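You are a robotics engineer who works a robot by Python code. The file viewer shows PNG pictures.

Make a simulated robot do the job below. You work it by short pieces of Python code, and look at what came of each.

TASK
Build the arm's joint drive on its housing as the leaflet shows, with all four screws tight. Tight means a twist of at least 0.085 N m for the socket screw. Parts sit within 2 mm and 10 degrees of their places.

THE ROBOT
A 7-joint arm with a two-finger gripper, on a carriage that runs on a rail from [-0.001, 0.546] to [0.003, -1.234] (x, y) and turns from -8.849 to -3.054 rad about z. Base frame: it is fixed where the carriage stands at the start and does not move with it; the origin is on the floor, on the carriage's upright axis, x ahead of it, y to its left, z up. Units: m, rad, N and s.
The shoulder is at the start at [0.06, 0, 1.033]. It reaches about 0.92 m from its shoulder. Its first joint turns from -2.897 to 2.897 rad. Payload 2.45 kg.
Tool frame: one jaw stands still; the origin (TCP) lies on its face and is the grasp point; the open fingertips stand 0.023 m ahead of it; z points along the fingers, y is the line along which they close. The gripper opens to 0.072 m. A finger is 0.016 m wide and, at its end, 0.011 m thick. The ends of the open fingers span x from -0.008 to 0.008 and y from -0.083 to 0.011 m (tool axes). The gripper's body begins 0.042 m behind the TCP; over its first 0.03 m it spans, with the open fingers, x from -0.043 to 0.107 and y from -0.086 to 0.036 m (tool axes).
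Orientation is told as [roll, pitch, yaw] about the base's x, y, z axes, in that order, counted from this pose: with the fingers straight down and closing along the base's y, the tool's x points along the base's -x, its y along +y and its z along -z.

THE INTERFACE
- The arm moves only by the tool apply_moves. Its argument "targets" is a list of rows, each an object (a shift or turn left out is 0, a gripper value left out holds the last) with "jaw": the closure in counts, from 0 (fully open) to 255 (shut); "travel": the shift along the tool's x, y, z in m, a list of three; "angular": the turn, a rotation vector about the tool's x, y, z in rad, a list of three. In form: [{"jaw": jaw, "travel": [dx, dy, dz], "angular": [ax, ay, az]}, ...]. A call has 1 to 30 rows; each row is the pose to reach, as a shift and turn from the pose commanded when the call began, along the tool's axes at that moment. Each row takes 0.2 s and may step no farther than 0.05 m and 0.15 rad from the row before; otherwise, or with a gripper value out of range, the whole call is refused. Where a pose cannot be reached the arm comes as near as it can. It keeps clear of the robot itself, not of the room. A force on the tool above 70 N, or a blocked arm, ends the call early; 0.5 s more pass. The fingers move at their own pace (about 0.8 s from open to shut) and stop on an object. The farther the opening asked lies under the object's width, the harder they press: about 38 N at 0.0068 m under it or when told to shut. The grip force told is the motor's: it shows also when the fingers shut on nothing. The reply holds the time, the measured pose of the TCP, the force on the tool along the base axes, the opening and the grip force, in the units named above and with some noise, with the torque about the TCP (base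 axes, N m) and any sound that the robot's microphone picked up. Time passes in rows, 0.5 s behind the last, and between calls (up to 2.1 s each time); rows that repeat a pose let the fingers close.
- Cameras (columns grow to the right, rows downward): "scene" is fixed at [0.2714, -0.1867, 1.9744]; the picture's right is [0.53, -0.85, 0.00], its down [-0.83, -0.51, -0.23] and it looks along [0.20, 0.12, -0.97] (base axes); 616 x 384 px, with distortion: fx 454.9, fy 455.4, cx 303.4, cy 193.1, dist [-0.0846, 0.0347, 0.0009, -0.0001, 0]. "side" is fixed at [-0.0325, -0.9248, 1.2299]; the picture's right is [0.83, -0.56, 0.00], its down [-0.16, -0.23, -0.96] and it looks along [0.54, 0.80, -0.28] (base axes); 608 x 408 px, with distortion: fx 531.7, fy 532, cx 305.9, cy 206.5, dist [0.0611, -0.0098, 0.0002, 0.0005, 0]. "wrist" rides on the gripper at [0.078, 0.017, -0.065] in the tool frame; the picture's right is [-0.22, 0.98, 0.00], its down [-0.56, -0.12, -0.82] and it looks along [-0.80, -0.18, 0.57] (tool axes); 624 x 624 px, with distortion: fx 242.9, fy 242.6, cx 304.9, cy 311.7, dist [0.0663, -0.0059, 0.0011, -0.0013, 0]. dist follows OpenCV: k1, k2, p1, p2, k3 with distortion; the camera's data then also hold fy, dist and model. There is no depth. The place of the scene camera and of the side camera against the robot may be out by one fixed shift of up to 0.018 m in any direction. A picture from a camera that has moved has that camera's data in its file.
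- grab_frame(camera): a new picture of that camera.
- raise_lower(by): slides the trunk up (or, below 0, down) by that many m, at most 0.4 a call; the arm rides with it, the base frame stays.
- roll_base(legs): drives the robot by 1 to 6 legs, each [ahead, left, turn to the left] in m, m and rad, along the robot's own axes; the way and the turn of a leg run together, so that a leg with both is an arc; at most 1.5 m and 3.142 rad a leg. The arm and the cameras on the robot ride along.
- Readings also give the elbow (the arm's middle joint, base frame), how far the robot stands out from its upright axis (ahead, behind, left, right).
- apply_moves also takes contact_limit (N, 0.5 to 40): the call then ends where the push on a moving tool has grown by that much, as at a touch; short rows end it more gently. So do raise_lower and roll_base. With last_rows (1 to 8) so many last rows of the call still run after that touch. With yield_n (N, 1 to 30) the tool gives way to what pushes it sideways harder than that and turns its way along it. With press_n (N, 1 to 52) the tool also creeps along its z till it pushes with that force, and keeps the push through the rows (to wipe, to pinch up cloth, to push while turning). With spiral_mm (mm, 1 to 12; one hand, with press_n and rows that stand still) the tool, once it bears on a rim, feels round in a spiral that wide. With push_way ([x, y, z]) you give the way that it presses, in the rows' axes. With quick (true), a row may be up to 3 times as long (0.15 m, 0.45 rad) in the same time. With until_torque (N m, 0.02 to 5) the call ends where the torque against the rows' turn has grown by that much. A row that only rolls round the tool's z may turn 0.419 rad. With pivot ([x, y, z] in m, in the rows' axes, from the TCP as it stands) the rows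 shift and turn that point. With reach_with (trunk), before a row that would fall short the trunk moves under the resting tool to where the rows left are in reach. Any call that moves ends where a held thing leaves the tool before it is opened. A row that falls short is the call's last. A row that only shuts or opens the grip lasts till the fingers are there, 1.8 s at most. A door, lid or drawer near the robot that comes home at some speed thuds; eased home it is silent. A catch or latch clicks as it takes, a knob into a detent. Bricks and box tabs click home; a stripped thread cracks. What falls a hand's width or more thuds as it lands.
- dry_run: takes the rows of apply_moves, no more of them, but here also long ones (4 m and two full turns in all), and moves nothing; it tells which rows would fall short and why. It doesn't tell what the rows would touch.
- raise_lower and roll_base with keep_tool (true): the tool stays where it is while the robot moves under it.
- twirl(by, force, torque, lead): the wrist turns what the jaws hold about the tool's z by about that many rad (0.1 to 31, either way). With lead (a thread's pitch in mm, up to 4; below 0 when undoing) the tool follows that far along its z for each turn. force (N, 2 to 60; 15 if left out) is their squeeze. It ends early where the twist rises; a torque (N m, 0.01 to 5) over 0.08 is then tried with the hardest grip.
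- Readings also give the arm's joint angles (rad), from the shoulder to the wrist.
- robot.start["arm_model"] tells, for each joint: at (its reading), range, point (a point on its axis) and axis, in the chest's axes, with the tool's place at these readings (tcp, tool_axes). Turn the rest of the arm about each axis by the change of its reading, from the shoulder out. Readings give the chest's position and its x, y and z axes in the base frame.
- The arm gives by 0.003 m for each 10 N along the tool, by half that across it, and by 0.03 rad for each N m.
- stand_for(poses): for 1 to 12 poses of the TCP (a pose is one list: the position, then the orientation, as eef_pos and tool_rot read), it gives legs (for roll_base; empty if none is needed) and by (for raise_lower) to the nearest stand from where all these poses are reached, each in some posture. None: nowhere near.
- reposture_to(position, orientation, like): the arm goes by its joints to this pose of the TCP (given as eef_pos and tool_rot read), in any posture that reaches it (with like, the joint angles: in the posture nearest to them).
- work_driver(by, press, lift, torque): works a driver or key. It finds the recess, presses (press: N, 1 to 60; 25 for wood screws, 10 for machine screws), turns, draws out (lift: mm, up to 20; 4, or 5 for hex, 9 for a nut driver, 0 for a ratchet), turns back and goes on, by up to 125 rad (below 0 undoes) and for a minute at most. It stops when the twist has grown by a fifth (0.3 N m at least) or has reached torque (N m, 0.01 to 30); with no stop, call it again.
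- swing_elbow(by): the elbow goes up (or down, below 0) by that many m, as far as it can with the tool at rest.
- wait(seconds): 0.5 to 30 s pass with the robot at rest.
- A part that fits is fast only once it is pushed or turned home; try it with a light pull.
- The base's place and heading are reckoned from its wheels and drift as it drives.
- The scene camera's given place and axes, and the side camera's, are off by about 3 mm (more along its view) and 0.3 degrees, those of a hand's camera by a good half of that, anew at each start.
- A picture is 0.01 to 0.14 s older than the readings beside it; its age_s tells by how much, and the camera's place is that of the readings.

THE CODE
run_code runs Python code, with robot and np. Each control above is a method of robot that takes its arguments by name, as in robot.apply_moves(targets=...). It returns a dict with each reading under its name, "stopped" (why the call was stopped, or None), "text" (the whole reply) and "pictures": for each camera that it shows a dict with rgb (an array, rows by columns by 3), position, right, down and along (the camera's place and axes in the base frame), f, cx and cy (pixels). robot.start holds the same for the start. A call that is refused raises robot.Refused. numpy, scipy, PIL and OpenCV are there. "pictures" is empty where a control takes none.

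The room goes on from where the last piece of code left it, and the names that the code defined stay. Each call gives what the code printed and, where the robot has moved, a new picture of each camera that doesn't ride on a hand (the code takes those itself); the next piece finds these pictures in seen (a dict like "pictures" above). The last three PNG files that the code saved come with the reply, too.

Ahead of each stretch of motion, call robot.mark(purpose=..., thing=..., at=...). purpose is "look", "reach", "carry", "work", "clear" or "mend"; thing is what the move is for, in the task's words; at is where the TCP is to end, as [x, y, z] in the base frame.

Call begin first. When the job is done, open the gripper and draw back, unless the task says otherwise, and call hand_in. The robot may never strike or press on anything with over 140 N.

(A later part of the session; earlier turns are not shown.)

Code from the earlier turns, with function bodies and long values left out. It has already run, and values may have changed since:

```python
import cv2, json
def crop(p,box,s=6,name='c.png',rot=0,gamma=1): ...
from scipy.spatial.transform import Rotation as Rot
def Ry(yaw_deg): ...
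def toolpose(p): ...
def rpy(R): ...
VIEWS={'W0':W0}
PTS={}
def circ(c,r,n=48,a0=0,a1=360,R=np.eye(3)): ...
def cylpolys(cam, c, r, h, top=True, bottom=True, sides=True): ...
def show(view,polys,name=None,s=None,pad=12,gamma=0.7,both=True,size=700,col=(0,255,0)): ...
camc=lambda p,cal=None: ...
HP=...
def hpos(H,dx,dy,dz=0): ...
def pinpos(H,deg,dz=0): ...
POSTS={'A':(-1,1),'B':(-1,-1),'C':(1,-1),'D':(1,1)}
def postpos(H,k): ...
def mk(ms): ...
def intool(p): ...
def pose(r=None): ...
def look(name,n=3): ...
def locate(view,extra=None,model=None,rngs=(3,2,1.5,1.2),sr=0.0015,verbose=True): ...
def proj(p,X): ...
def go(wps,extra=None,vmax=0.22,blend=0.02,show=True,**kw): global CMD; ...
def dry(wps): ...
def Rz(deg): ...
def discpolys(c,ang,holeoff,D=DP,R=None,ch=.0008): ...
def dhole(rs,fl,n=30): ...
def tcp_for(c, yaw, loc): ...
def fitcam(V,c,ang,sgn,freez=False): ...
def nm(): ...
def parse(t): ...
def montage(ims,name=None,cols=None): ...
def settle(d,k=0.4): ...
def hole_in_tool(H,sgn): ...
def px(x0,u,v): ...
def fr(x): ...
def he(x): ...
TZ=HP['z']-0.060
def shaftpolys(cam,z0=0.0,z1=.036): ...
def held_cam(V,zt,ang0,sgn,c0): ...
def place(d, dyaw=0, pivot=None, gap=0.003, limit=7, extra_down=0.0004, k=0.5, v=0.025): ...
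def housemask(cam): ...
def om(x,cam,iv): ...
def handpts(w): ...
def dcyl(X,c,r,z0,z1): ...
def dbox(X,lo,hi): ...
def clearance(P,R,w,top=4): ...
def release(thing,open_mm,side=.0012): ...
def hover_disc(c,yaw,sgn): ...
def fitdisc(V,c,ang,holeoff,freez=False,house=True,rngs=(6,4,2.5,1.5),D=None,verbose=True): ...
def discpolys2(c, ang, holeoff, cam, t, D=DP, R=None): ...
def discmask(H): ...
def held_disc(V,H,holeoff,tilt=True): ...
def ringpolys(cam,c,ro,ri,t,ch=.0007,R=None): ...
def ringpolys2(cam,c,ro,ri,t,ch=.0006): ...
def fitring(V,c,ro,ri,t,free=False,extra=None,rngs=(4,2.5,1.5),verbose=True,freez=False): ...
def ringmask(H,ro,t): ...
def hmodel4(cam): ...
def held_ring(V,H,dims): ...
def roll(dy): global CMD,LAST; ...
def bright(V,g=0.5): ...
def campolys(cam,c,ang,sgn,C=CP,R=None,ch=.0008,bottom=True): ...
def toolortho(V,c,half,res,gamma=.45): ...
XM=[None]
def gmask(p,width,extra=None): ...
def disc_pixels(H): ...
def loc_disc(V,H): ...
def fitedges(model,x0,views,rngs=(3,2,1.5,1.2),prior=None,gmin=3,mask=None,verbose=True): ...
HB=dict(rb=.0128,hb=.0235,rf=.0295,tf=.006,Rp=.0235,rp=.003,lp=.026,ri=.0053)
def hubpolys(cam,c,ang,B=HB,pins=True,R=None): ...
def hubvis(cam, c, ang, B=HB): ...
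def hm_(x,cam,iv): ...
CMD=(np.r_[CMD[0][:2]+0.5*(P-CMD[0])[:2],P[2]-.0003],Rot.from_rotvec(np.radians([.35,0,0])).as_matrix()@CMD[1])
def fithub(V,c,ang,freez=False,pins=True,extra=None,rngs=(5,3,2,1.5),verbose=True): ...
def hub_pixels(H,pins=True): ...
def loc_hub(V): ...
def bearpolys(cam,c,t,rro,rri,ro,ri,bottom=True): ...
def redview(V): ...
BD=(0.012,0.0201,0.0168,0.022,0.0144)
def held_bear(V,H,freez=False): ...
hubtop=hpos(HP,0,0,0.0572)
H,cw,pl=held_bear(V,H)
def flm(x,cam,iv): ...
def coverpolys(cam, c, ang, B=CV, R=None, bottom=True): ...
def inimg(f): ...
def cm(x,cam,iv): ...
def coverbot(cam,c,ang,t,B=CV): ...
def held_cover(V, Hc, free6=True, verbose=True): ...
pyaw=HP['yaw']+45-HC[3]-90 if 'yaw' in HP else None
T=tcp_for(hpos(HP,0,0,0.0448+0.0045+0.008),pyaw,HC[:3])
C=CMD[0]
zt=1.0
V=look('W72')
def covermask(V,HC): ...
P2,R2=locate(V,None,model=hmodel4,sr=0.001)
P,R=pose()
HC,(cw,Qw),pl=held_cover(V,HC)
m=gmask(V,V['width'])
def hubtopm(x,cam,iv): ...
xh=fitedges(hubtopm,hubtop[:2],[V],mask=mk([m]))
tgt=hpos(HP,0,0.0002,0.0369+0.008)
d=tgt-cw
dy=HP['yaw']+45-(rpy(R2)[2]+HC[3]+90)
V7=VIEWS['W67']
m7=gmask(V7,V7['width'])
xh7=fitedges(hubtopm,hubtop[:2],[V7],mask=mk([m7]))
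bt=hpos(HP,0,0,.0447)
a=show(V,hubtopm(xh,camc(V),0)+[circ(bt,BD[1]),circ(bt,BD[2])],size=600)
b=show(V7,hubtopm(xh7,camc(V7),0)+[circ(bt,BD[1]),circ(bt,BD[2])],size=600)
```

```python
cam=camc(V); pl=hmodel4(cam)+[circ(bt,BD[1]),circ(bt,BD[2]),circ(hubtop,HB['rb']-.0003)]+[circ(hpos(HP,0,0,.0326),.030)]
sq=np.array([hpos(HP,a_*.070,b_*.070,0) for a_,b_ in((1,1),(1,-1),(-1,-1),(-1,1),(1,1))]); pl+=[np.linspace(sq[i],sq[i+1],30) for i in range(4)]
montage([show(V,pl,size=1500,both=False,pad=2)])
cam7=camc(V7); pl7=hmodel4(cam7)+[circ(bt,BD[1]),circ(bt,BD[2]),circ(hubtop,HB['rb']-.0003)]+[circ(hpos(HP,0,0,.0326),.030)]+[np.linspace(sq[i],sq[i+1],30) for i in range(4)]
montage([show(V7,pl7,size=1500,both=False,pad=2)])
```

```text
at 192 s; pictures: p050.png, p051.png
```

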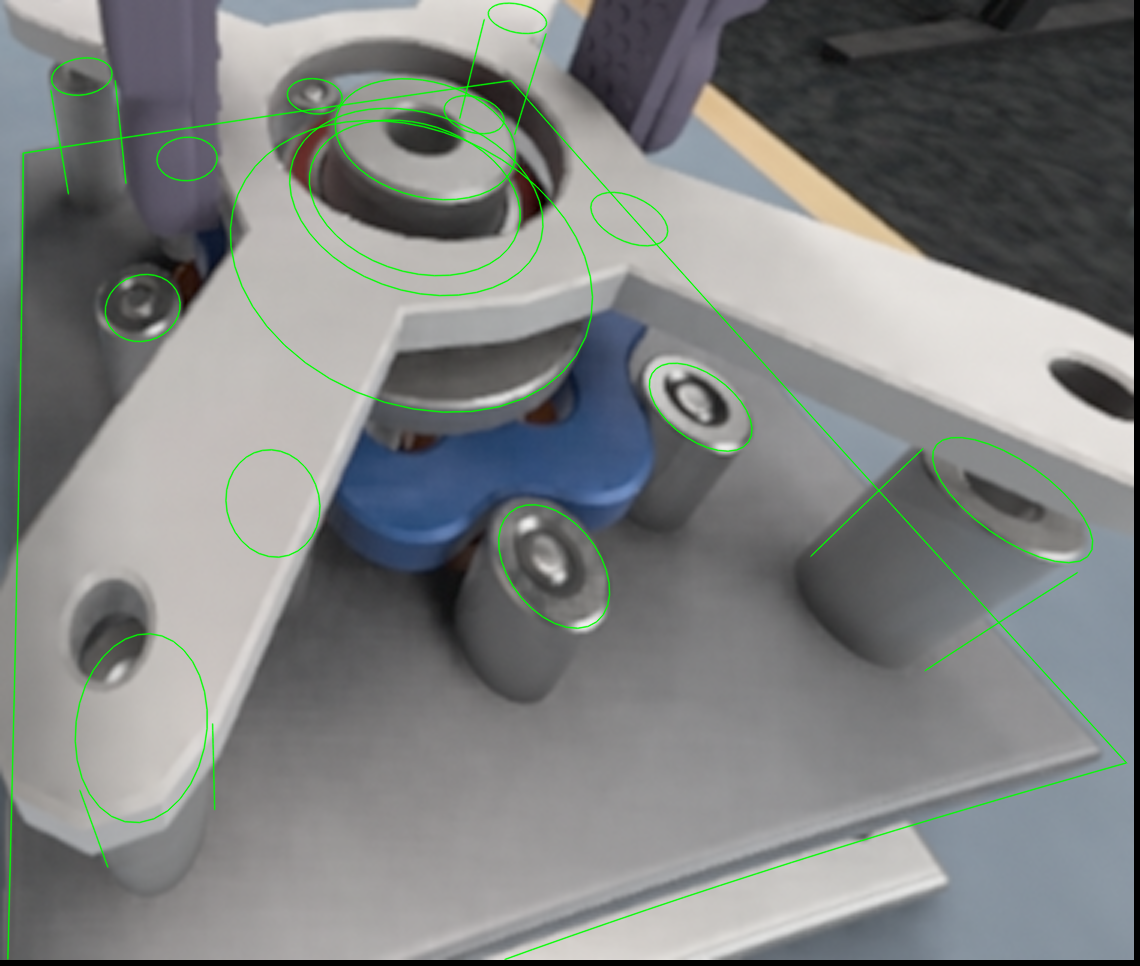

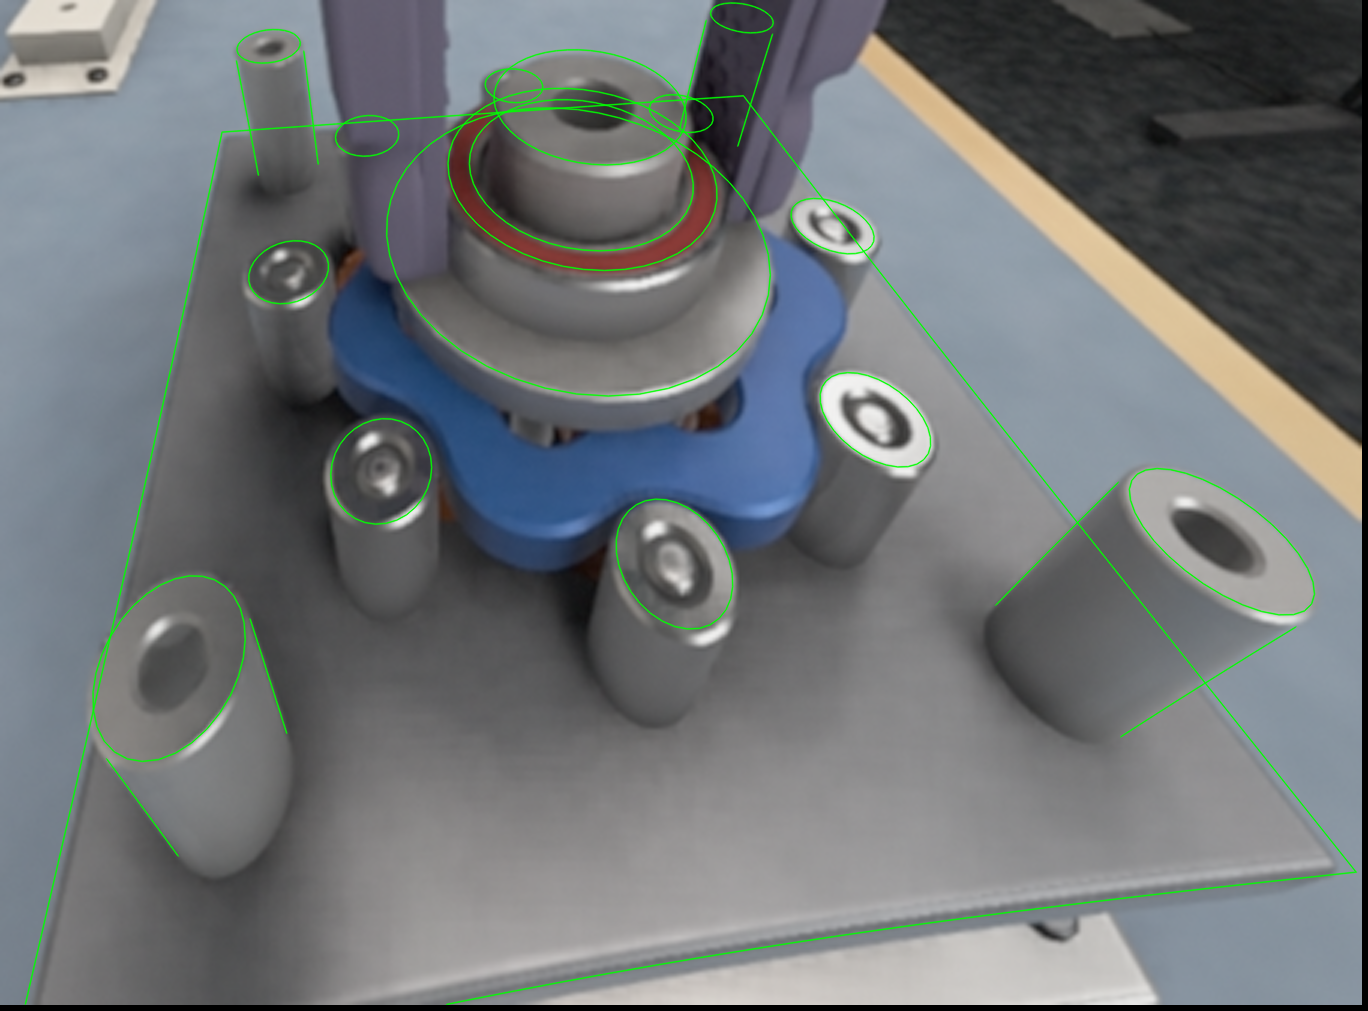

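```python
def platepolys(h,z=0):
    sq=np.array([hpos(HP,a_*h,b_*h,z) for a_,b_ in((1,1),(1,-1),(-1,-1),(-1,1),(1,1))]); return [np.linspace(sq[i],sq[i+1],44)[2:-2] for i in range(4)]
def hmodel5(cam):
    out=[]
    for k in POSTS:
        c=postpos(HP,k); out+=cylpolys(cam,c-[0,0,.0005],HP['rpost'],HP['hpost']-.0005,top=False,bottom=True)
    for dd in (45,90,135): out+=cylpolys(cam,pinpos(HP,dd,.026),.007,.026,top=False,bottom=True)+[circ(pinpos(HP,dd,.0267),.0063,32)]
    pp=platepolys(.0683,-.0003); out+=[pp[0],pp[2]]
    out+=[circ(hubtop+[0,.0008,-.0002],HB['rb']-.0003,32,180,360)]
    return out
def locate2(view,model,init=np.zeros(6),rngs=(3,2,1.5,1.2),sr=0.001,extra=None,verbose=True):
    P,R=view['fk']; Pc,Rc=toolpose(view); view['off']=np.r_[P-Pc,Rot.from_matrix(R@Rc.T).as_rotvec()]
    m=gmask(view,view['width'],extra); base=model(camc(view))
    def mm(x,cam,iv):
        Rr=Rot.from_rotvec(x[3:]).as_matrix(); return [(pl-P-x[:3])@Rr+P for pl in base]
    x=fitedges(mm,np.array(init,float),[view],rngs=rngs,mask=inimg(mk([m])),gmin=2,prior=lambda y:np.r_[y[:3]/0.003,y[3:]/sr]*0.5,verbose=verbose)
    P2=P+x[:3]; R2=Rot.from_rotvec(x[3:]).as_matrix()@R
    view['off']=np.r_[P2-Pc,Rot.from_matrix(R2@Rc.T).as_rotvec()]
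    return P2,R2
print('W67'); o7=V7['off'].copy(); locate2(V7,hmodel5,[.0007,.0006,-.0004,0,0,0],extra=ringmask(H,.023,.012)); 
XM[0]=covermask(V,HC); XM[0]&=~(cv2.fillConvexPoly(np.zeros((624,624),np.uint8),cv2.convexHull(proj(camc(V),circ(cw,.019)).astype(np.int32)),1)>0)
for init in ([0,0,0],[.0005,.002,0],[.0005,0,-.002],[.0005,.001,-.001]):
    P2,R2=locate2(V,hmodel5,init+[0,0,0],rngs=(4,3,2,1.5,1.2))
XM[0]=None
montage([show(V,hmodel5(camc(V))+[circ(bt,BD[1]),circ(bt,BD[2])],size=1500,both=False,pad=2)])
```

```text
W67
fit [ 0.0008  0.0005 -0.0005  0.0003  0.0005  0.0017] n 386 med px 0.28
fit [ 0.0004  0.001  -0.0014  0.0011  0.0012  0.0012] n 260 med px 0.31
fit [ 0.0004  0.001  -0.0014  0.0011  0.0012  0.0012] n 260 med px 0.31
fit [ 0.0004  0.001  -0.0014  0.0011  0.0012  0.0012] n 260 med px 0.31
fit [ 0.0004  0.001  -0.0014  0.0011  0.0012  0.0012] n 260 med px 0.31
at 192 s; pictures: p052.png
```

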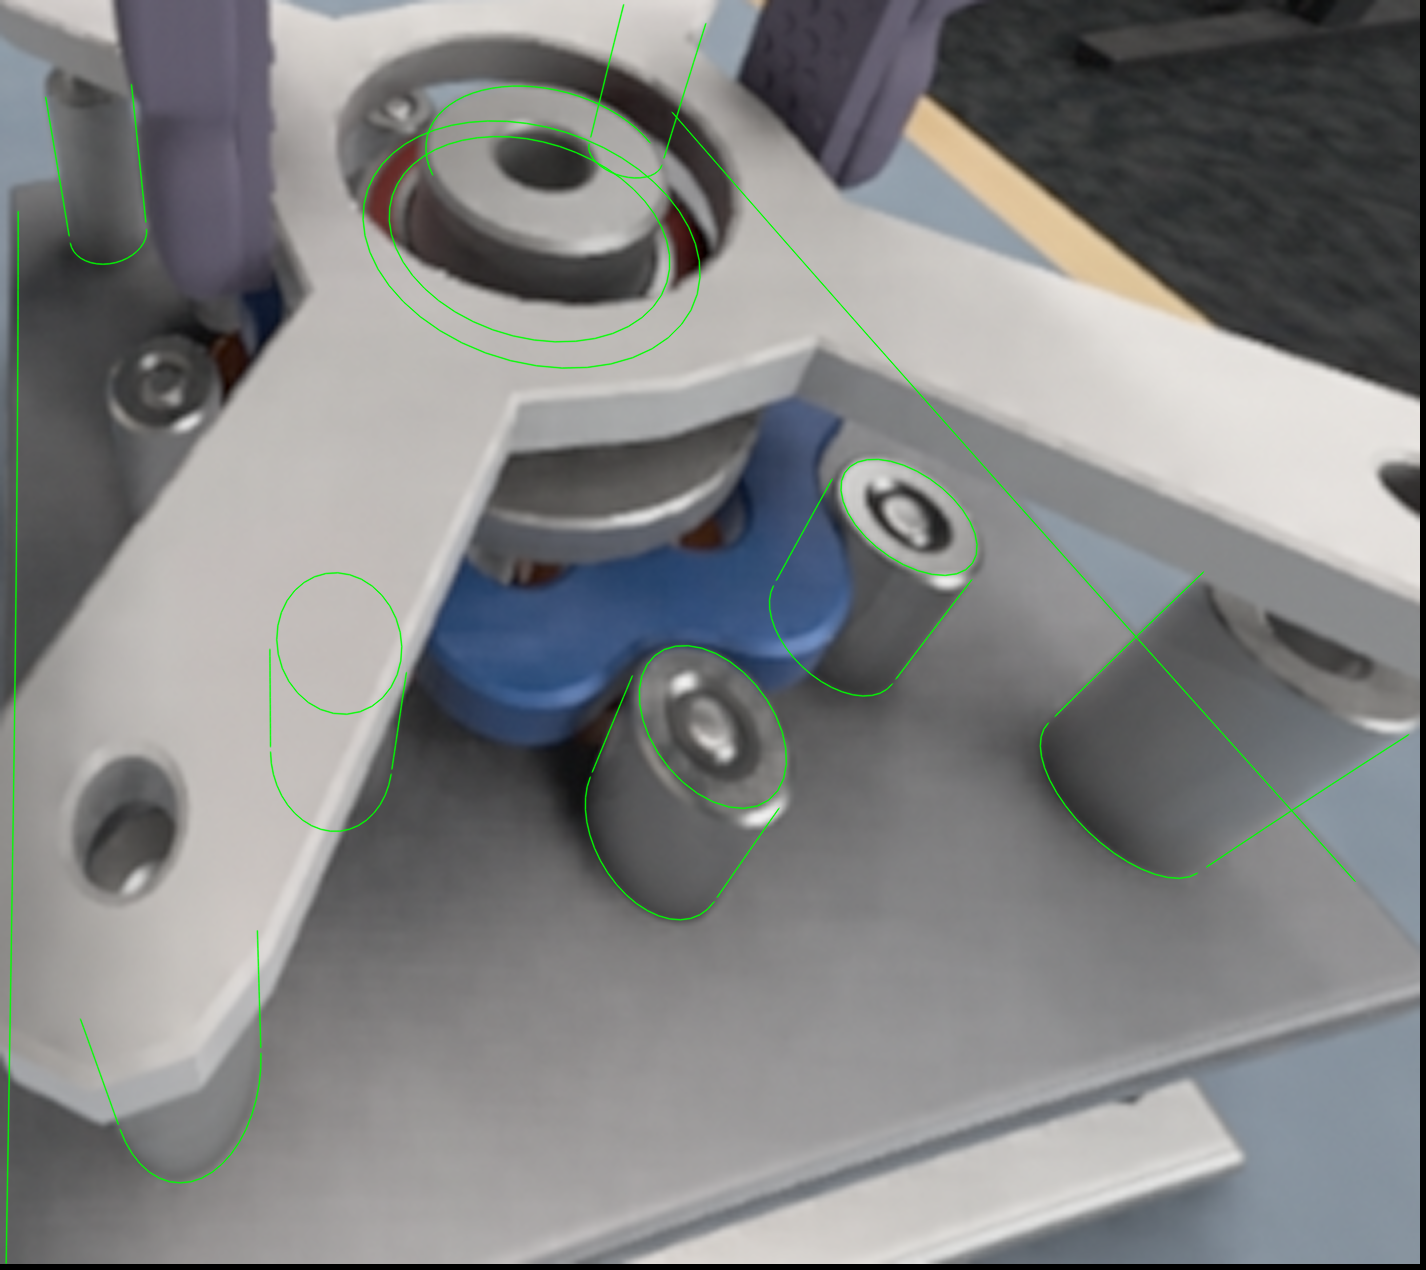

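```python
HC,(cw,Qw),pl=held_cover(V,HC); ang=rpy(R2)[2]+HC[3]+90
tgt=hpos(HP,0,0.0002,0.0369+0.008); d=tgt-cw; dy=HP['yaw']+45-ang; print(d*1000,dy,Qw[:2,2])
robot.mark(purpose='carry',thing='cover',at=(pose()[0]+d).round(4).tolist())
r=place(d,dyaw=dy,pivot=cw,gap=.004,limit=7,extra_down=0.0,k=0.6)
def cover_state(name):
    global HC,V,P2,R2,cw,Qw,ang
    V=look(name); HC,(cw,Qw),pl=held_cover(V,HC)
    XM[0]=covermask(V,HC); XM[0]&=~(cv2.fillConvexPoly(np.zeros((624,624),np.uint8),cv2.convexHull(proj(camc(V),circ(cw+[0,0,.005],.019)).astype(np.int32)),1)>0)
    P2,R2=locate2(V,hmodel5,[.0005,.0007,-.0008,0,0,0],rngs=(4,3,2,1.5,1.2)); XM[0]=None
    HC,(cw,Qw),pl=held_cover(V,HC,verbose=False); ang=rpy(R2)[2]+HC[3]+90
    print('cover top vs plate centre',(cw-hpos(HP,0,0,0))*1000,'arm angle err',ang-45-HP['yaw'],'tilt',Qw[:2,2])
    return pl
pl=cover_state('W73')
montage([show(V,hmodel5(camc(V))+pl,size=880)])
```

```text
fit [-0.0001 -0.0319  0.0163 44.8995  0.0019 -0.0035] n 254 med px 0.24
[ -1.4363   0.8821 -12.3974] -0.34018839473650075 [0.0008 0.0079]
5 rows t=193.1 F=[-0.5, -0.4, -0.2] T=[0.08, -0.11, 0.01] w=0.0632 gf=34.9 stop=None | at [ 0.5718 -0.1924  0.9622] [ -0.23  -0.21 -89.89] err mm [-0.    0.68  0.78]
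went down mm 13.0 of 12.4
fit [-0.0001 -0.0319  0.0162 44.8874  0.0013  0.0019] n 240 med px 0.23
fit [-0.0006 -0.0011 -0.0024  0.0003  0.0004 -0.002 ] n 191 med px 0.37
cover top vs plate centre [-1.6695 -0.227  43.4159] arm angle err -0.29507901202460285 tilt [0.003  0.0012]
at 193 s; pictures: scene, side, p053.png
```

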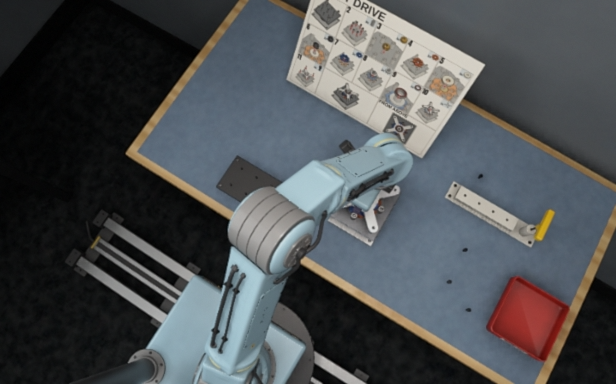

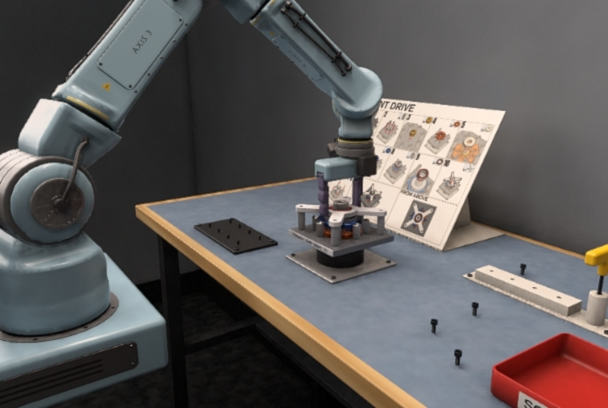

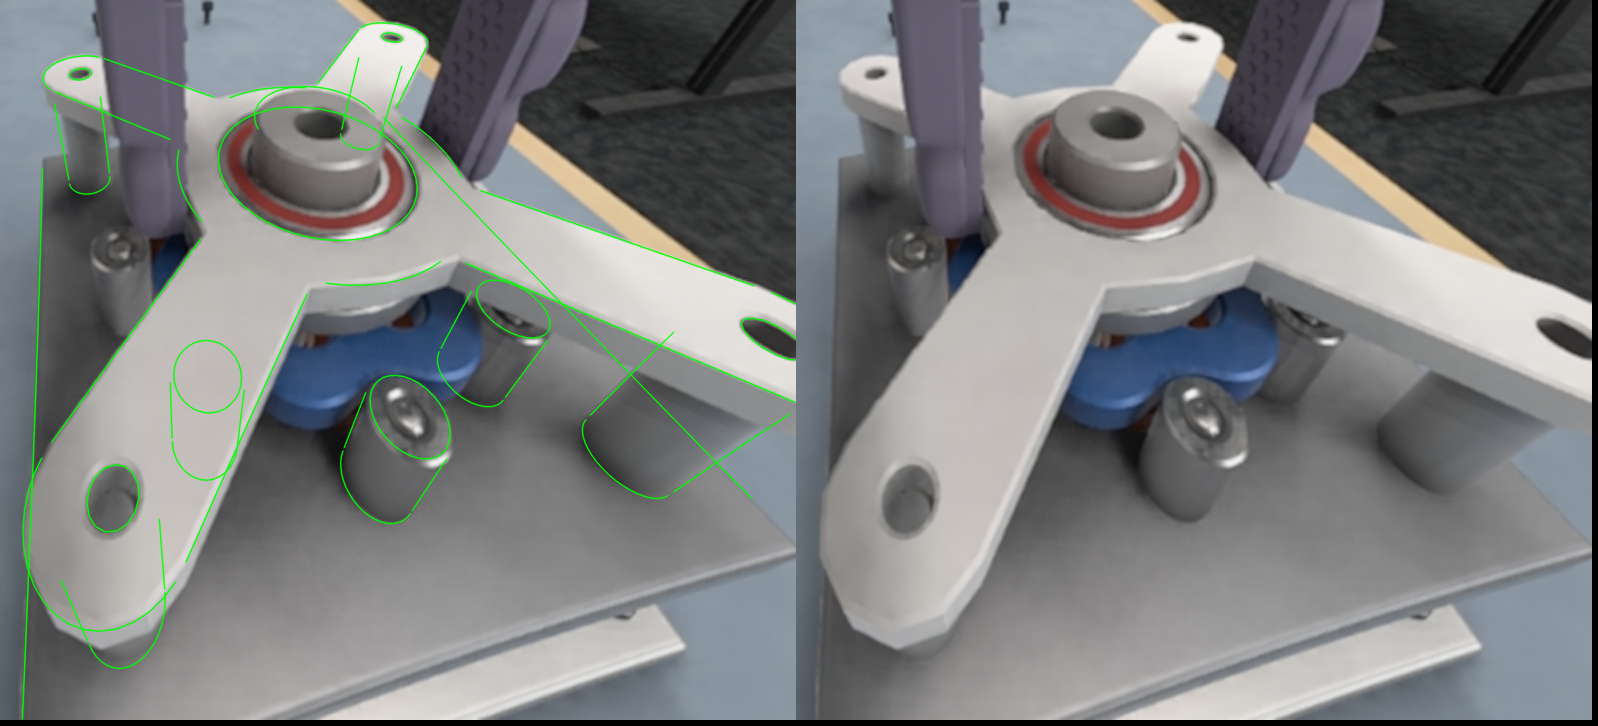

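```python
def hmodel6(cam):
    out=[]
    for k in POSTS:
        c=postpos(HP,k); out+=cylpolys(cam,c-[0,0,.0005],HP['rpost'],HP['hpost']-.0005,top=False,bottom=True)
    for dd in (0,90): out+=cylpolys(cam,pinpos(HP,dd,.026),.007,.026,top=False,bottom=True)
    out+=[circ(pinpos(HP,90,.0267),.0063,32)]
    pp=platepolys(.0683,-.0003); out+=[pp[0],pp[2]]
    b_=hpos(HP,0,.0003,.0447)
    out+=[circ(hubtop+[0,.0008,-.0002],HB['rb']-.0003,32,180,360),circ(b_,BD[1],40,-20,200),circ(b_,BD[2],40,-20,200)]
    return out
cmk=covermask(V,HC); cmk&=~(cv2.fillConvexPoly(np.zeros((624,624),np.uint8),cv2.convexHull(proj(camc(V),np.r_[circ(cw,.0215),circ(cw+[0,0,.013],.0155)]).astype(np.int32)),1)>0)
XM[0]=cmk
for init in ([0,0,0],[.001,.001,-.001],[.001,-.001,-.001],[.001,0,0],[0,0,-.002]):
    P2,R2=locate2(V,hmodel6,init+[0,0,0],rngs=(3,2,1.5,1.2),sr=.002)
    XM[0]=None; _,(cw,Qw),pl=held_cover(V,HC,verbose=False); XM[0]=cmk
    print('   cover',((cw-hpos(HP,0,0,0))*1000).round(2),'ang err',round(rpy(R2)[2]+HC[3]+90-45-HP['yaw'],2))
XM[0]=None
montage([show(V,hmodel6(camc(V)),size=1500,both=False,pad=12)])
c_=crop(V,(0,0,624,624),1,None,rot=2); montage([crop(V,(380,50,520,220),7,None,rot=2,gamma=1.3)])
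```

```text
fit [ 0.0005 -0.0007 -0.002  -0.0021  0.0053 -0.0001] n 278 med px 0.36
   cover [-0.65  0.13 44.05] ang err -0.19
fit [ 0.0011 -0.     -0.0009 -0.003   0.0021 -0.0019] n 273 med px 0.29
   cover [ 0.03  0.81 44.99] ang err -0.29
fit [ 0.0009 -0.0003 -0.0014 -0.0024  0.0051 -0.001 ] n 280 med px 0.34
   cover [-0.28  0.47 44.57] ang err -0.24
fit [ 0.0009 -0.0003 -0.0013 -0.0025  0.0041 -0.0014] n 287 med px 0.35
   cover [-0.2   0.55 44.67] ang err -0.26
fit [ 0.0003 -0.0009 -0.0024 -0.0006  0.0067 -0.0014] n 273 med px 0.38
   cover [-0.82 -0.03 43.7 ] ang err -0.26
at 193 s; pictures: p054.png, p055.png
```

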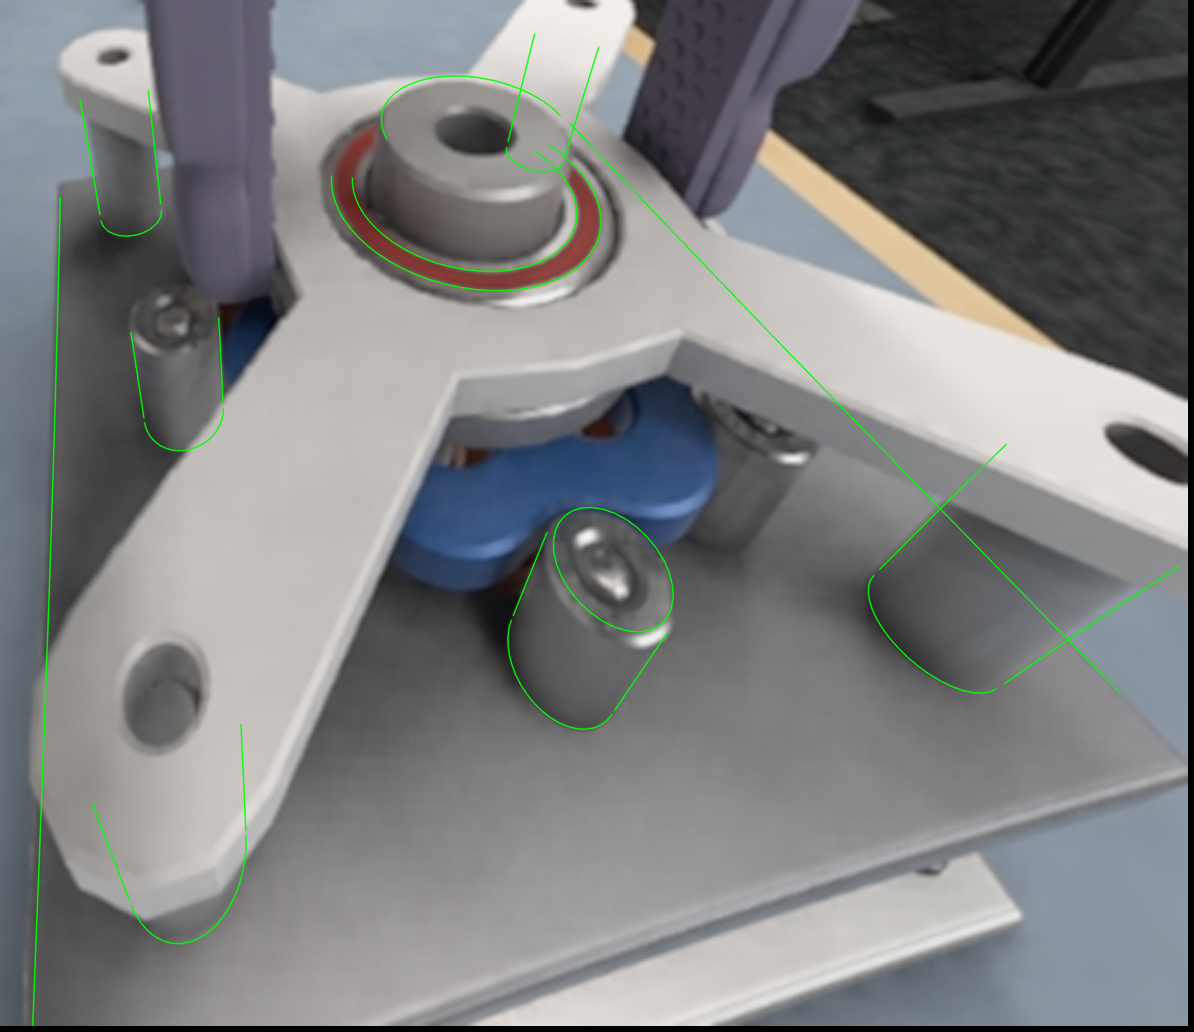

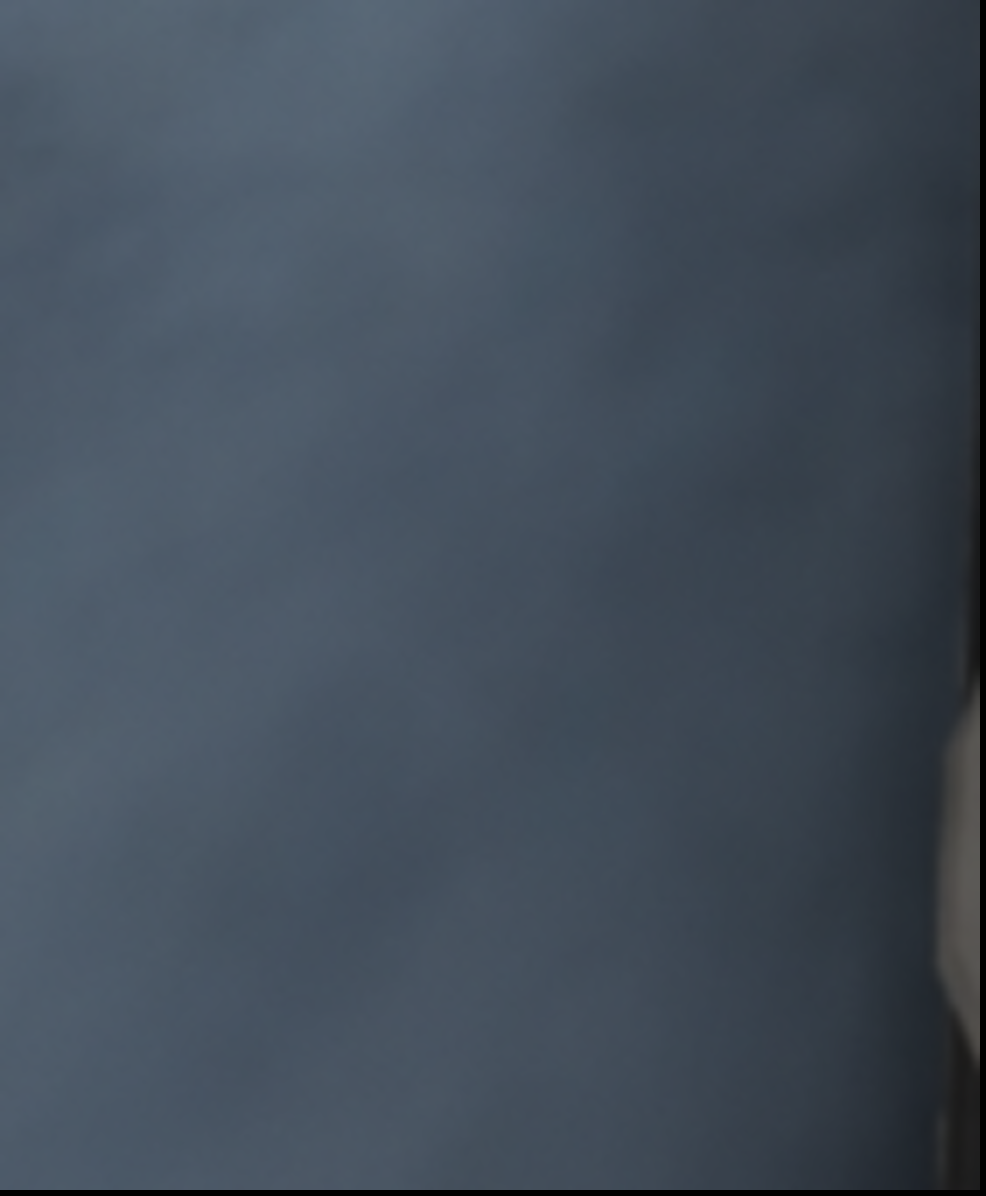

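```python
XM[0]=cmk; P2,R2=locate2(V,hmodel6,[.001,0,-.001,0,0,0],rngs=(2,1.5,1.2),sr=.002); XM[0]=None
_,(cw,Qw),pl=held_cover(V,HC,verbose=False)
hD=[cw+Qw@Rz(HC[3]+90*k)@[.0735,0,0] for k in range(4)]
for h in hD:
    k=min(POSTS,key=lambda k:np.linalg.norm(postpos(HP,k)-h)); print(k,((h-postpos(HP,k))*1000).round(2))
h=min(hD,key=lambda h:np.linalg.norm(postpos(HP,'D')-h))
a=show(V,[circ(h,.0033),circ(h-[0,0,.008],.003)],size=700,gamma=1.2,pad=6)
b=show(V,[circ(postpos(HP,'D'),.0028)],size=700,gamma=1.2,pad=12)
montage([a,b],cols=1)
```

```text
fit [ 0.0011 -0.0001 -0.001  -0.0028  0.0025 -0.0022] n 281 med px 0.31
C [-0.33  0.5   8.03]
D [0.23 0.44 7.59]
A [0.29 1.01 8.12]
B [-0.27  1.07  8.56]
at 193 s; pictures: p056.png
```

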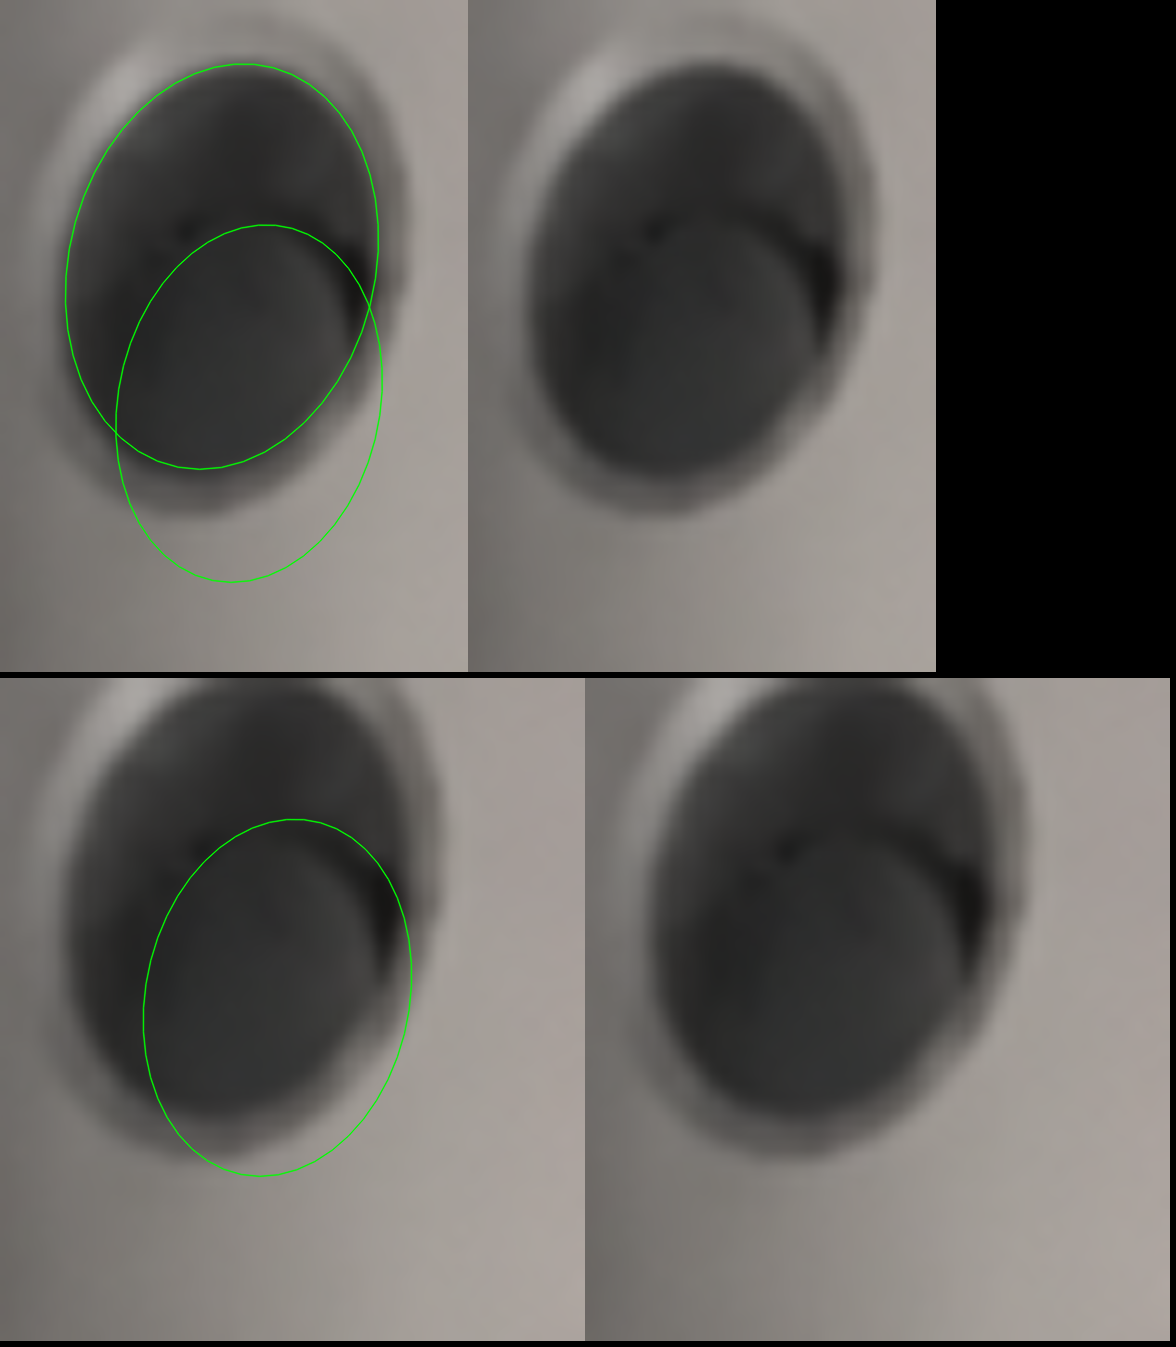

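```python
P,R=pose(); C,Rc=CMD; print(rpy(Rc),rpy(R),(P-C)*1000)
dyc=0.25+(rpy(R)[2]-rpy(Rc)[2])*0.7; l=(Rz(dyc)@(P-cw)-(P-cw))
robot.mark(purpose='work',thing='cover',at=(P-[0,0,.0005]).round(4).tolist())
r=go([{'p':C+l+[0,0,-.0002],'R':Rz(dyc)@Rc,'v':.004,'b':.0001},{'p':C+l+[0,0,-.0012],'v':.004}],contact_limit=8)
def cover_state(name):
    global HC,V,P2,R2,cw,Qw,ang
    V=look(name); HC,(cw,Qw),pl=held_cover(V,HC)
    cmk=covermask(V,HC); cmk&=~(cv2.fillConvexPoly(np.zeros((624,624),np.uint8),cv2.convexHull(proj(camc(V),np.r_[circ(cw,.0215),circ(cw+[0,0,.013],.0155)]).astype(np.int32)),1)>0)
    XM[0]=cmk; P2,R2=locate2(V,hmodel6,[.001,0,-.001,0,0,0],rngs=(3,2,1.5,1.2),sr=.002); XM[0]=None
    HC,(cw,Qw),pl=held_cover(V,HC,verbose=False); ang=rpy(R2)[2]+HC[3]+90
    print('cover top vs plate centre',(cw-hpos(HP,0,0,0))*1000,'arm angle err',ang-45-HP['yaw'],'tilt',Qw[:2,2])
    for k in range(4):
        h=cw+Qw@Rz(HC[3]+90*k)@[.0735,0,0]; kk=min(POSTS,key=lambda k:np.linalg.norm(postpos(HP,k)-h)); print(kk,((h-postpos(HP,kk))*1000).round(2))
    return pl
pl=cover_state('W74')
montage([show(V,[circ(postpos(HP,'D'),.0028)],size=500,gamma=1.2,pad=18),show(V,hmodel6(camc(V)),size=600)],cols=1)
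```

```text
[  0.       0.     -90.0968] [ -0.2284  -0.2077 -89.8924] [-0.0047  0.6835  0.779 ]
2 rows t=194.0 F=[0.6, 0.7, 2.2] T=[-0.03, 0.22, 0.0] w=0.0632 gf=35.5 stop=None | at [ 0.5719 -0.1935  0.9622] [ -0.18  -0.24 -89.86] err mm [ 0.05 -0.55  2.04]
fit [-0.0001 -0.0319  0.0161 44.886   0.0011  0.0024] n 240 med px 0.26
fit [ 0.0011  0.0004 -0.0014 -0.0043  0.0034 -0.001 ] n 273 med px 0.33
cover top vs plate centre [ 0.0666  0.2152 44.7381] arm angle err -0.2087944853382967 tilt [0.0055 0.0062]
C [-0.15  0.05  7.91]
D [ 0.23 -0.01  7.27]
A [0.29 0.38 7.84]
B [-0.09  0.44  8.48]
at 194 s; pictures: scene, side, p057.png
```

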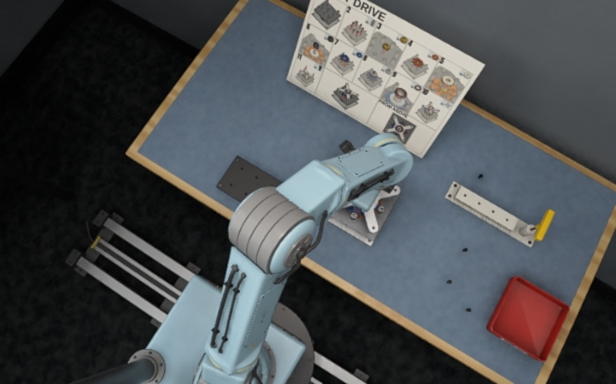

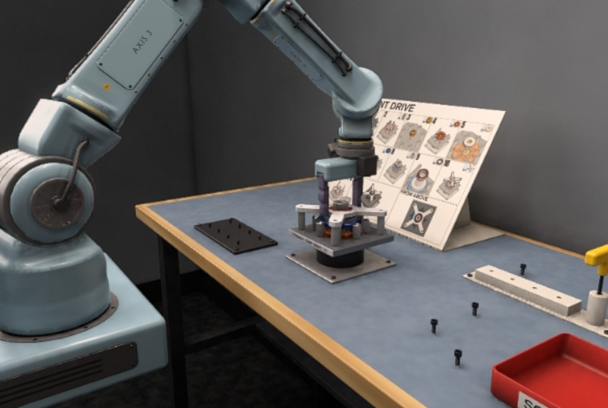

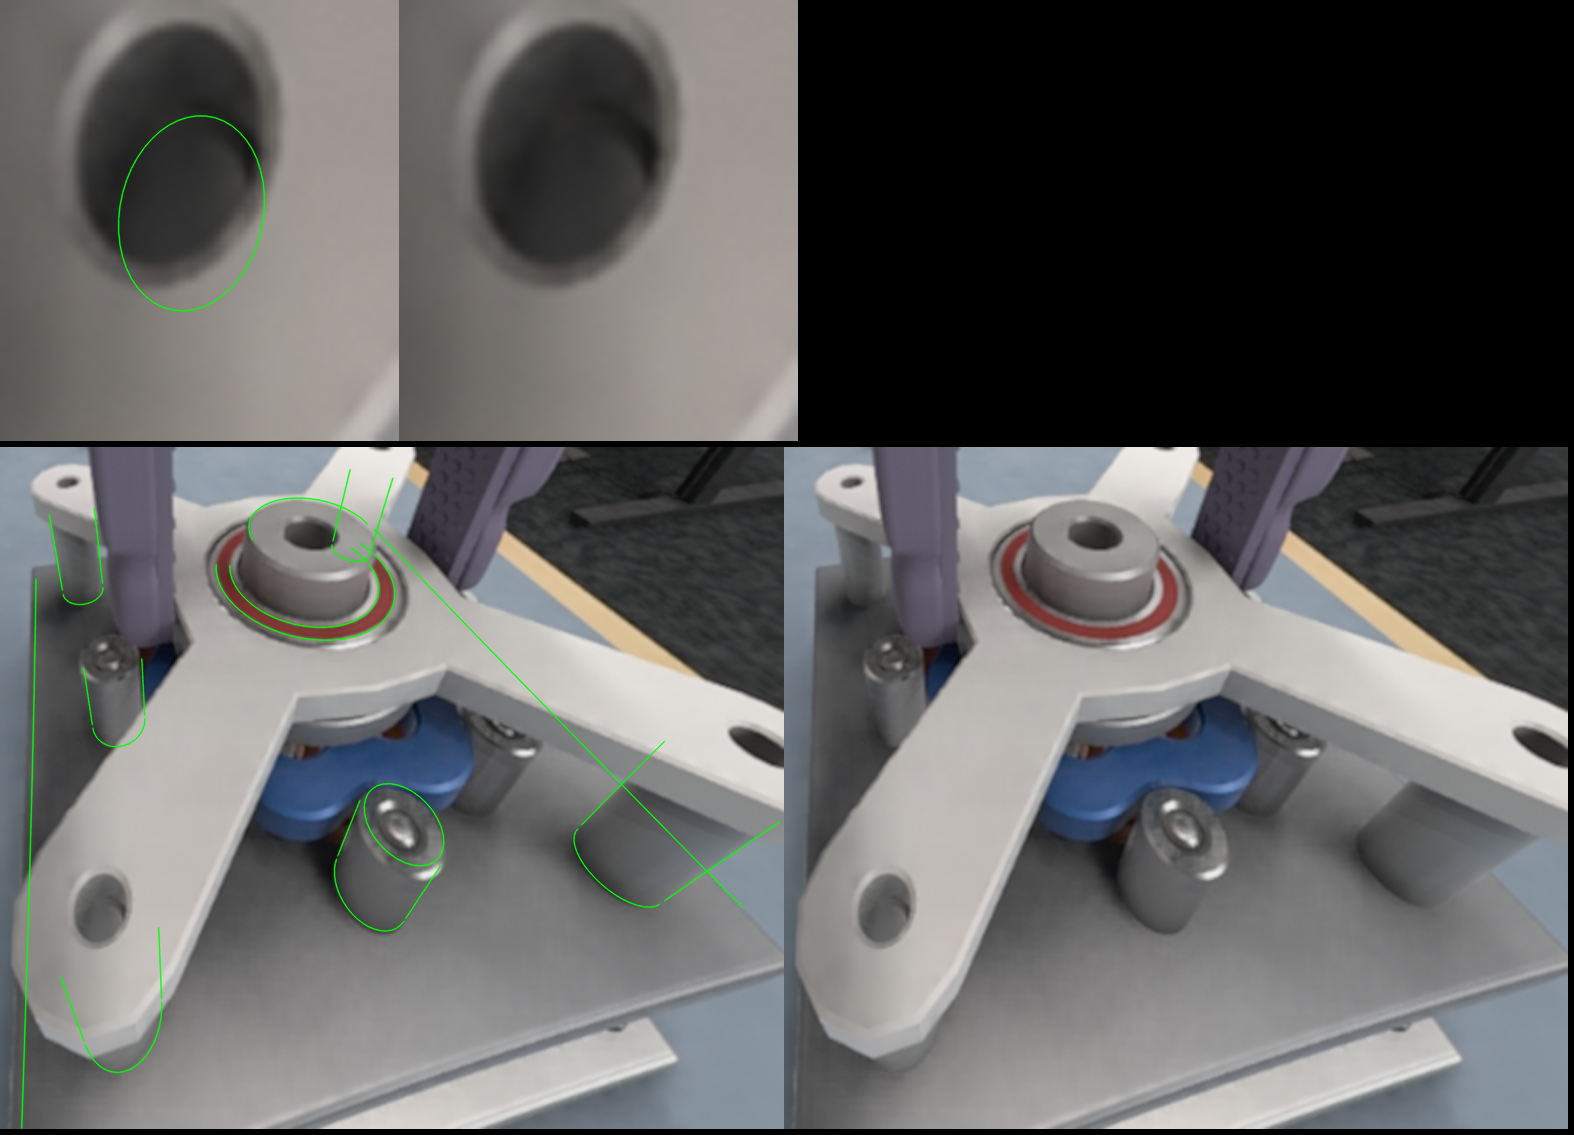

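```python
ims=[]
for k in ('W63','W64','W65'):
    v=VIEWS[k]
    for s in ('sc4','sc3'):
        uv=proj(camc(v),np.array([PTS[s]-[0,0,.008]]))[0]; print(k,s,uv.round(),np.linalg.norm(camc(v)['position']-PTS[s]).round(3))
        if 25<uv[0]<600 and 25<uv[1]<600: u,w=uv.round().astype(int); ims.append(crop(v,(u-25,w-30,u+25,w+30),10,None,rot=2,gamma=.5))
montage(ims); print({k:PTS[k] for k in PTS})
```

```text
W63 sc4 [327. 323.] 0.172
W63 sc3 [397. 234.] 0.12
W64 sc4 [329. 344.] 0.163
W64 sc3 [408. 260.] 0.108
W65 sc4 [330. 343.] 0.163
W65 sc3 [409. 259.] 0.108
{'A': array([ 0.4879, -0.1421,  0.9381]), 'B': array([ 0.4885, -0.2454,  0.938 ]), 'C': array([ 0.592 , -0.2453,  0.9372]), 'D': array([ 0.5919, -0.1411,  0.9372]), 'R_a': array([0.4467, 0.1975, 0.8698]), 'R_b': array([0.5318, 0.0979, 0.8694]), 'R_c': array([0.3695, 0.09  , 0.8684]), 'R_d': array([0.5861, 0.008 , 0.8693]), 'R_e': array([ 0.6597, -0.0409,  0.8674]), 'baseA': array([ 0.466 , -0.1201,  0.8456]), 'baseB': array([ 0.4667, -0.2679,  0.846 ]), 'bear': array([ 0.4244, -0.4773,  0.8536]), 'black': array([ 0.5345, -0.5347,  0.8507]), 'blue': array([ 0.4813, -0.3464,  0.8511]), 'brass': array([ 0.4093, -0.1332,  0.8519]), 'cover': array([0.6375, 0.2045, 0.8523]), 'h1': array([ 0.7004, -0.4075,  0.8612]), 'h4': array([ 0.7009, -0.5274,  0.8609]), 'hub': array([ 0.5711, -0.0687,  0.8965]), 'keyhole': array([ 0.7015, -0.5831,  0.8892]), 'orange': array([ 0.6616, -0.2202,  0.8511]), 'p0': array([ 0.5852, -0.1946,  0.9272]), 'p135': array([ 0.508 , -0.1615,  0.9264]), 'p180': array([ 0.4944, -0.1941,  0.9266]), 'p225': array([ 0.5088, -0.2263,  0.9259]), 'p270': array([ 0.5397, -0.24  ,  0.9279]), 'p315': array([ 0.574 , -0.2261,  0.9255]), 'p45': array([ 0.5724, -0.1615,  0.9266]), 'p90': array([ 0.5397, -0.1481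,  0.9265]), 'r2': array([ 0.4324, -0.2673,  0.8681]), 'r3': array([ 0.5562, -0.3036,  0.868 ]), 'rw': array([ 0.3986, -0.2231,  0.8755]), 'sc1': array([ 0.7688, -0.4201,  0.8606]), 'sc2': array([ 0.5788, -0.4719,  0.8605]), 'sc3': array([ 0.49  , -0.474 ,  0.8606]), 'sc4': array([ 0.4548, -0.5459,  0.8611]), 'shaft': array([ 0.5398, -0.1932,  0.9388]), 'wash': array([ 0.3969, -0.2153,  0.8465])}
at 194 s; pictures: p058.png
```

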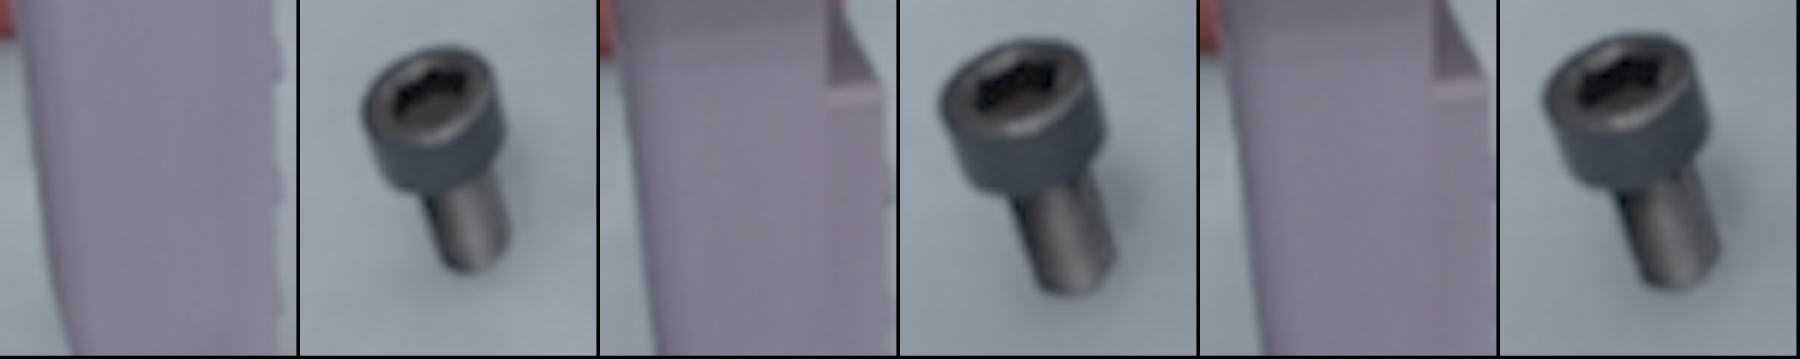

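```python
SD={'rh':.005,'hh':.006,'rs':.003,'L':.014}
def screwpolys(cam,c,S=SD,shank=True,Q=None):
    # c: head top centre; Q: frame with z up the screw's axis
    Q=np.eye(3) if Q is None else Q; c=np.array(c,float); cl={'position':Q.T@(cam['position']-c)}; z=np.zeros(3)
    o=cylpolys(cl,z-[0,0,.0003],S['rh']-.0001,S['hh']-.0004,top='far')
    if shank:
        dd=cl['position']; hid=(S['rh']-0.0)*0+np.sqrt(max(S['rh']**2-S['rs']**2,0))*abs(dd[2])/np.hypot(dd[0],dd[1])
        top=S['hh']+hid+.0005; o+=cylpolys(cl,z-[0,0,top],S['rs'],S['hh']+S['L']-top-.0003,top=False)
    return [c+p@Q.T for p in o]
vs=[VIEWS[k] for k in ('W63','W64','W65')]
def sm(x,cam,iv):
    S={'rh':x[2],'hh':x[3],'rs':x[4],'L':x[5]}; return screwpolys(cam,[x[0],x[1],TZ+x[3]+x[5]],S)
x=fitedges(sm,[.491,-.4735,.005,.006,.003,.014],vs,rngs=(4,3,2,1.5,1.2),gmin=2); print(x*1000)
montage([show(v,sm(x,camc(v),0),size=420,gamma=.5,pad=6) for v in vs[:2]])
```

```text
fit [ 0.4904 -0.4763  0.0049  0.0068  0.0029  0.0129] n 322 med px 0.19
[ 490.4128 -476.2874    4.899     6.8289    2.9117   12.918 ]
at 194 s; pictures: p059.png
```

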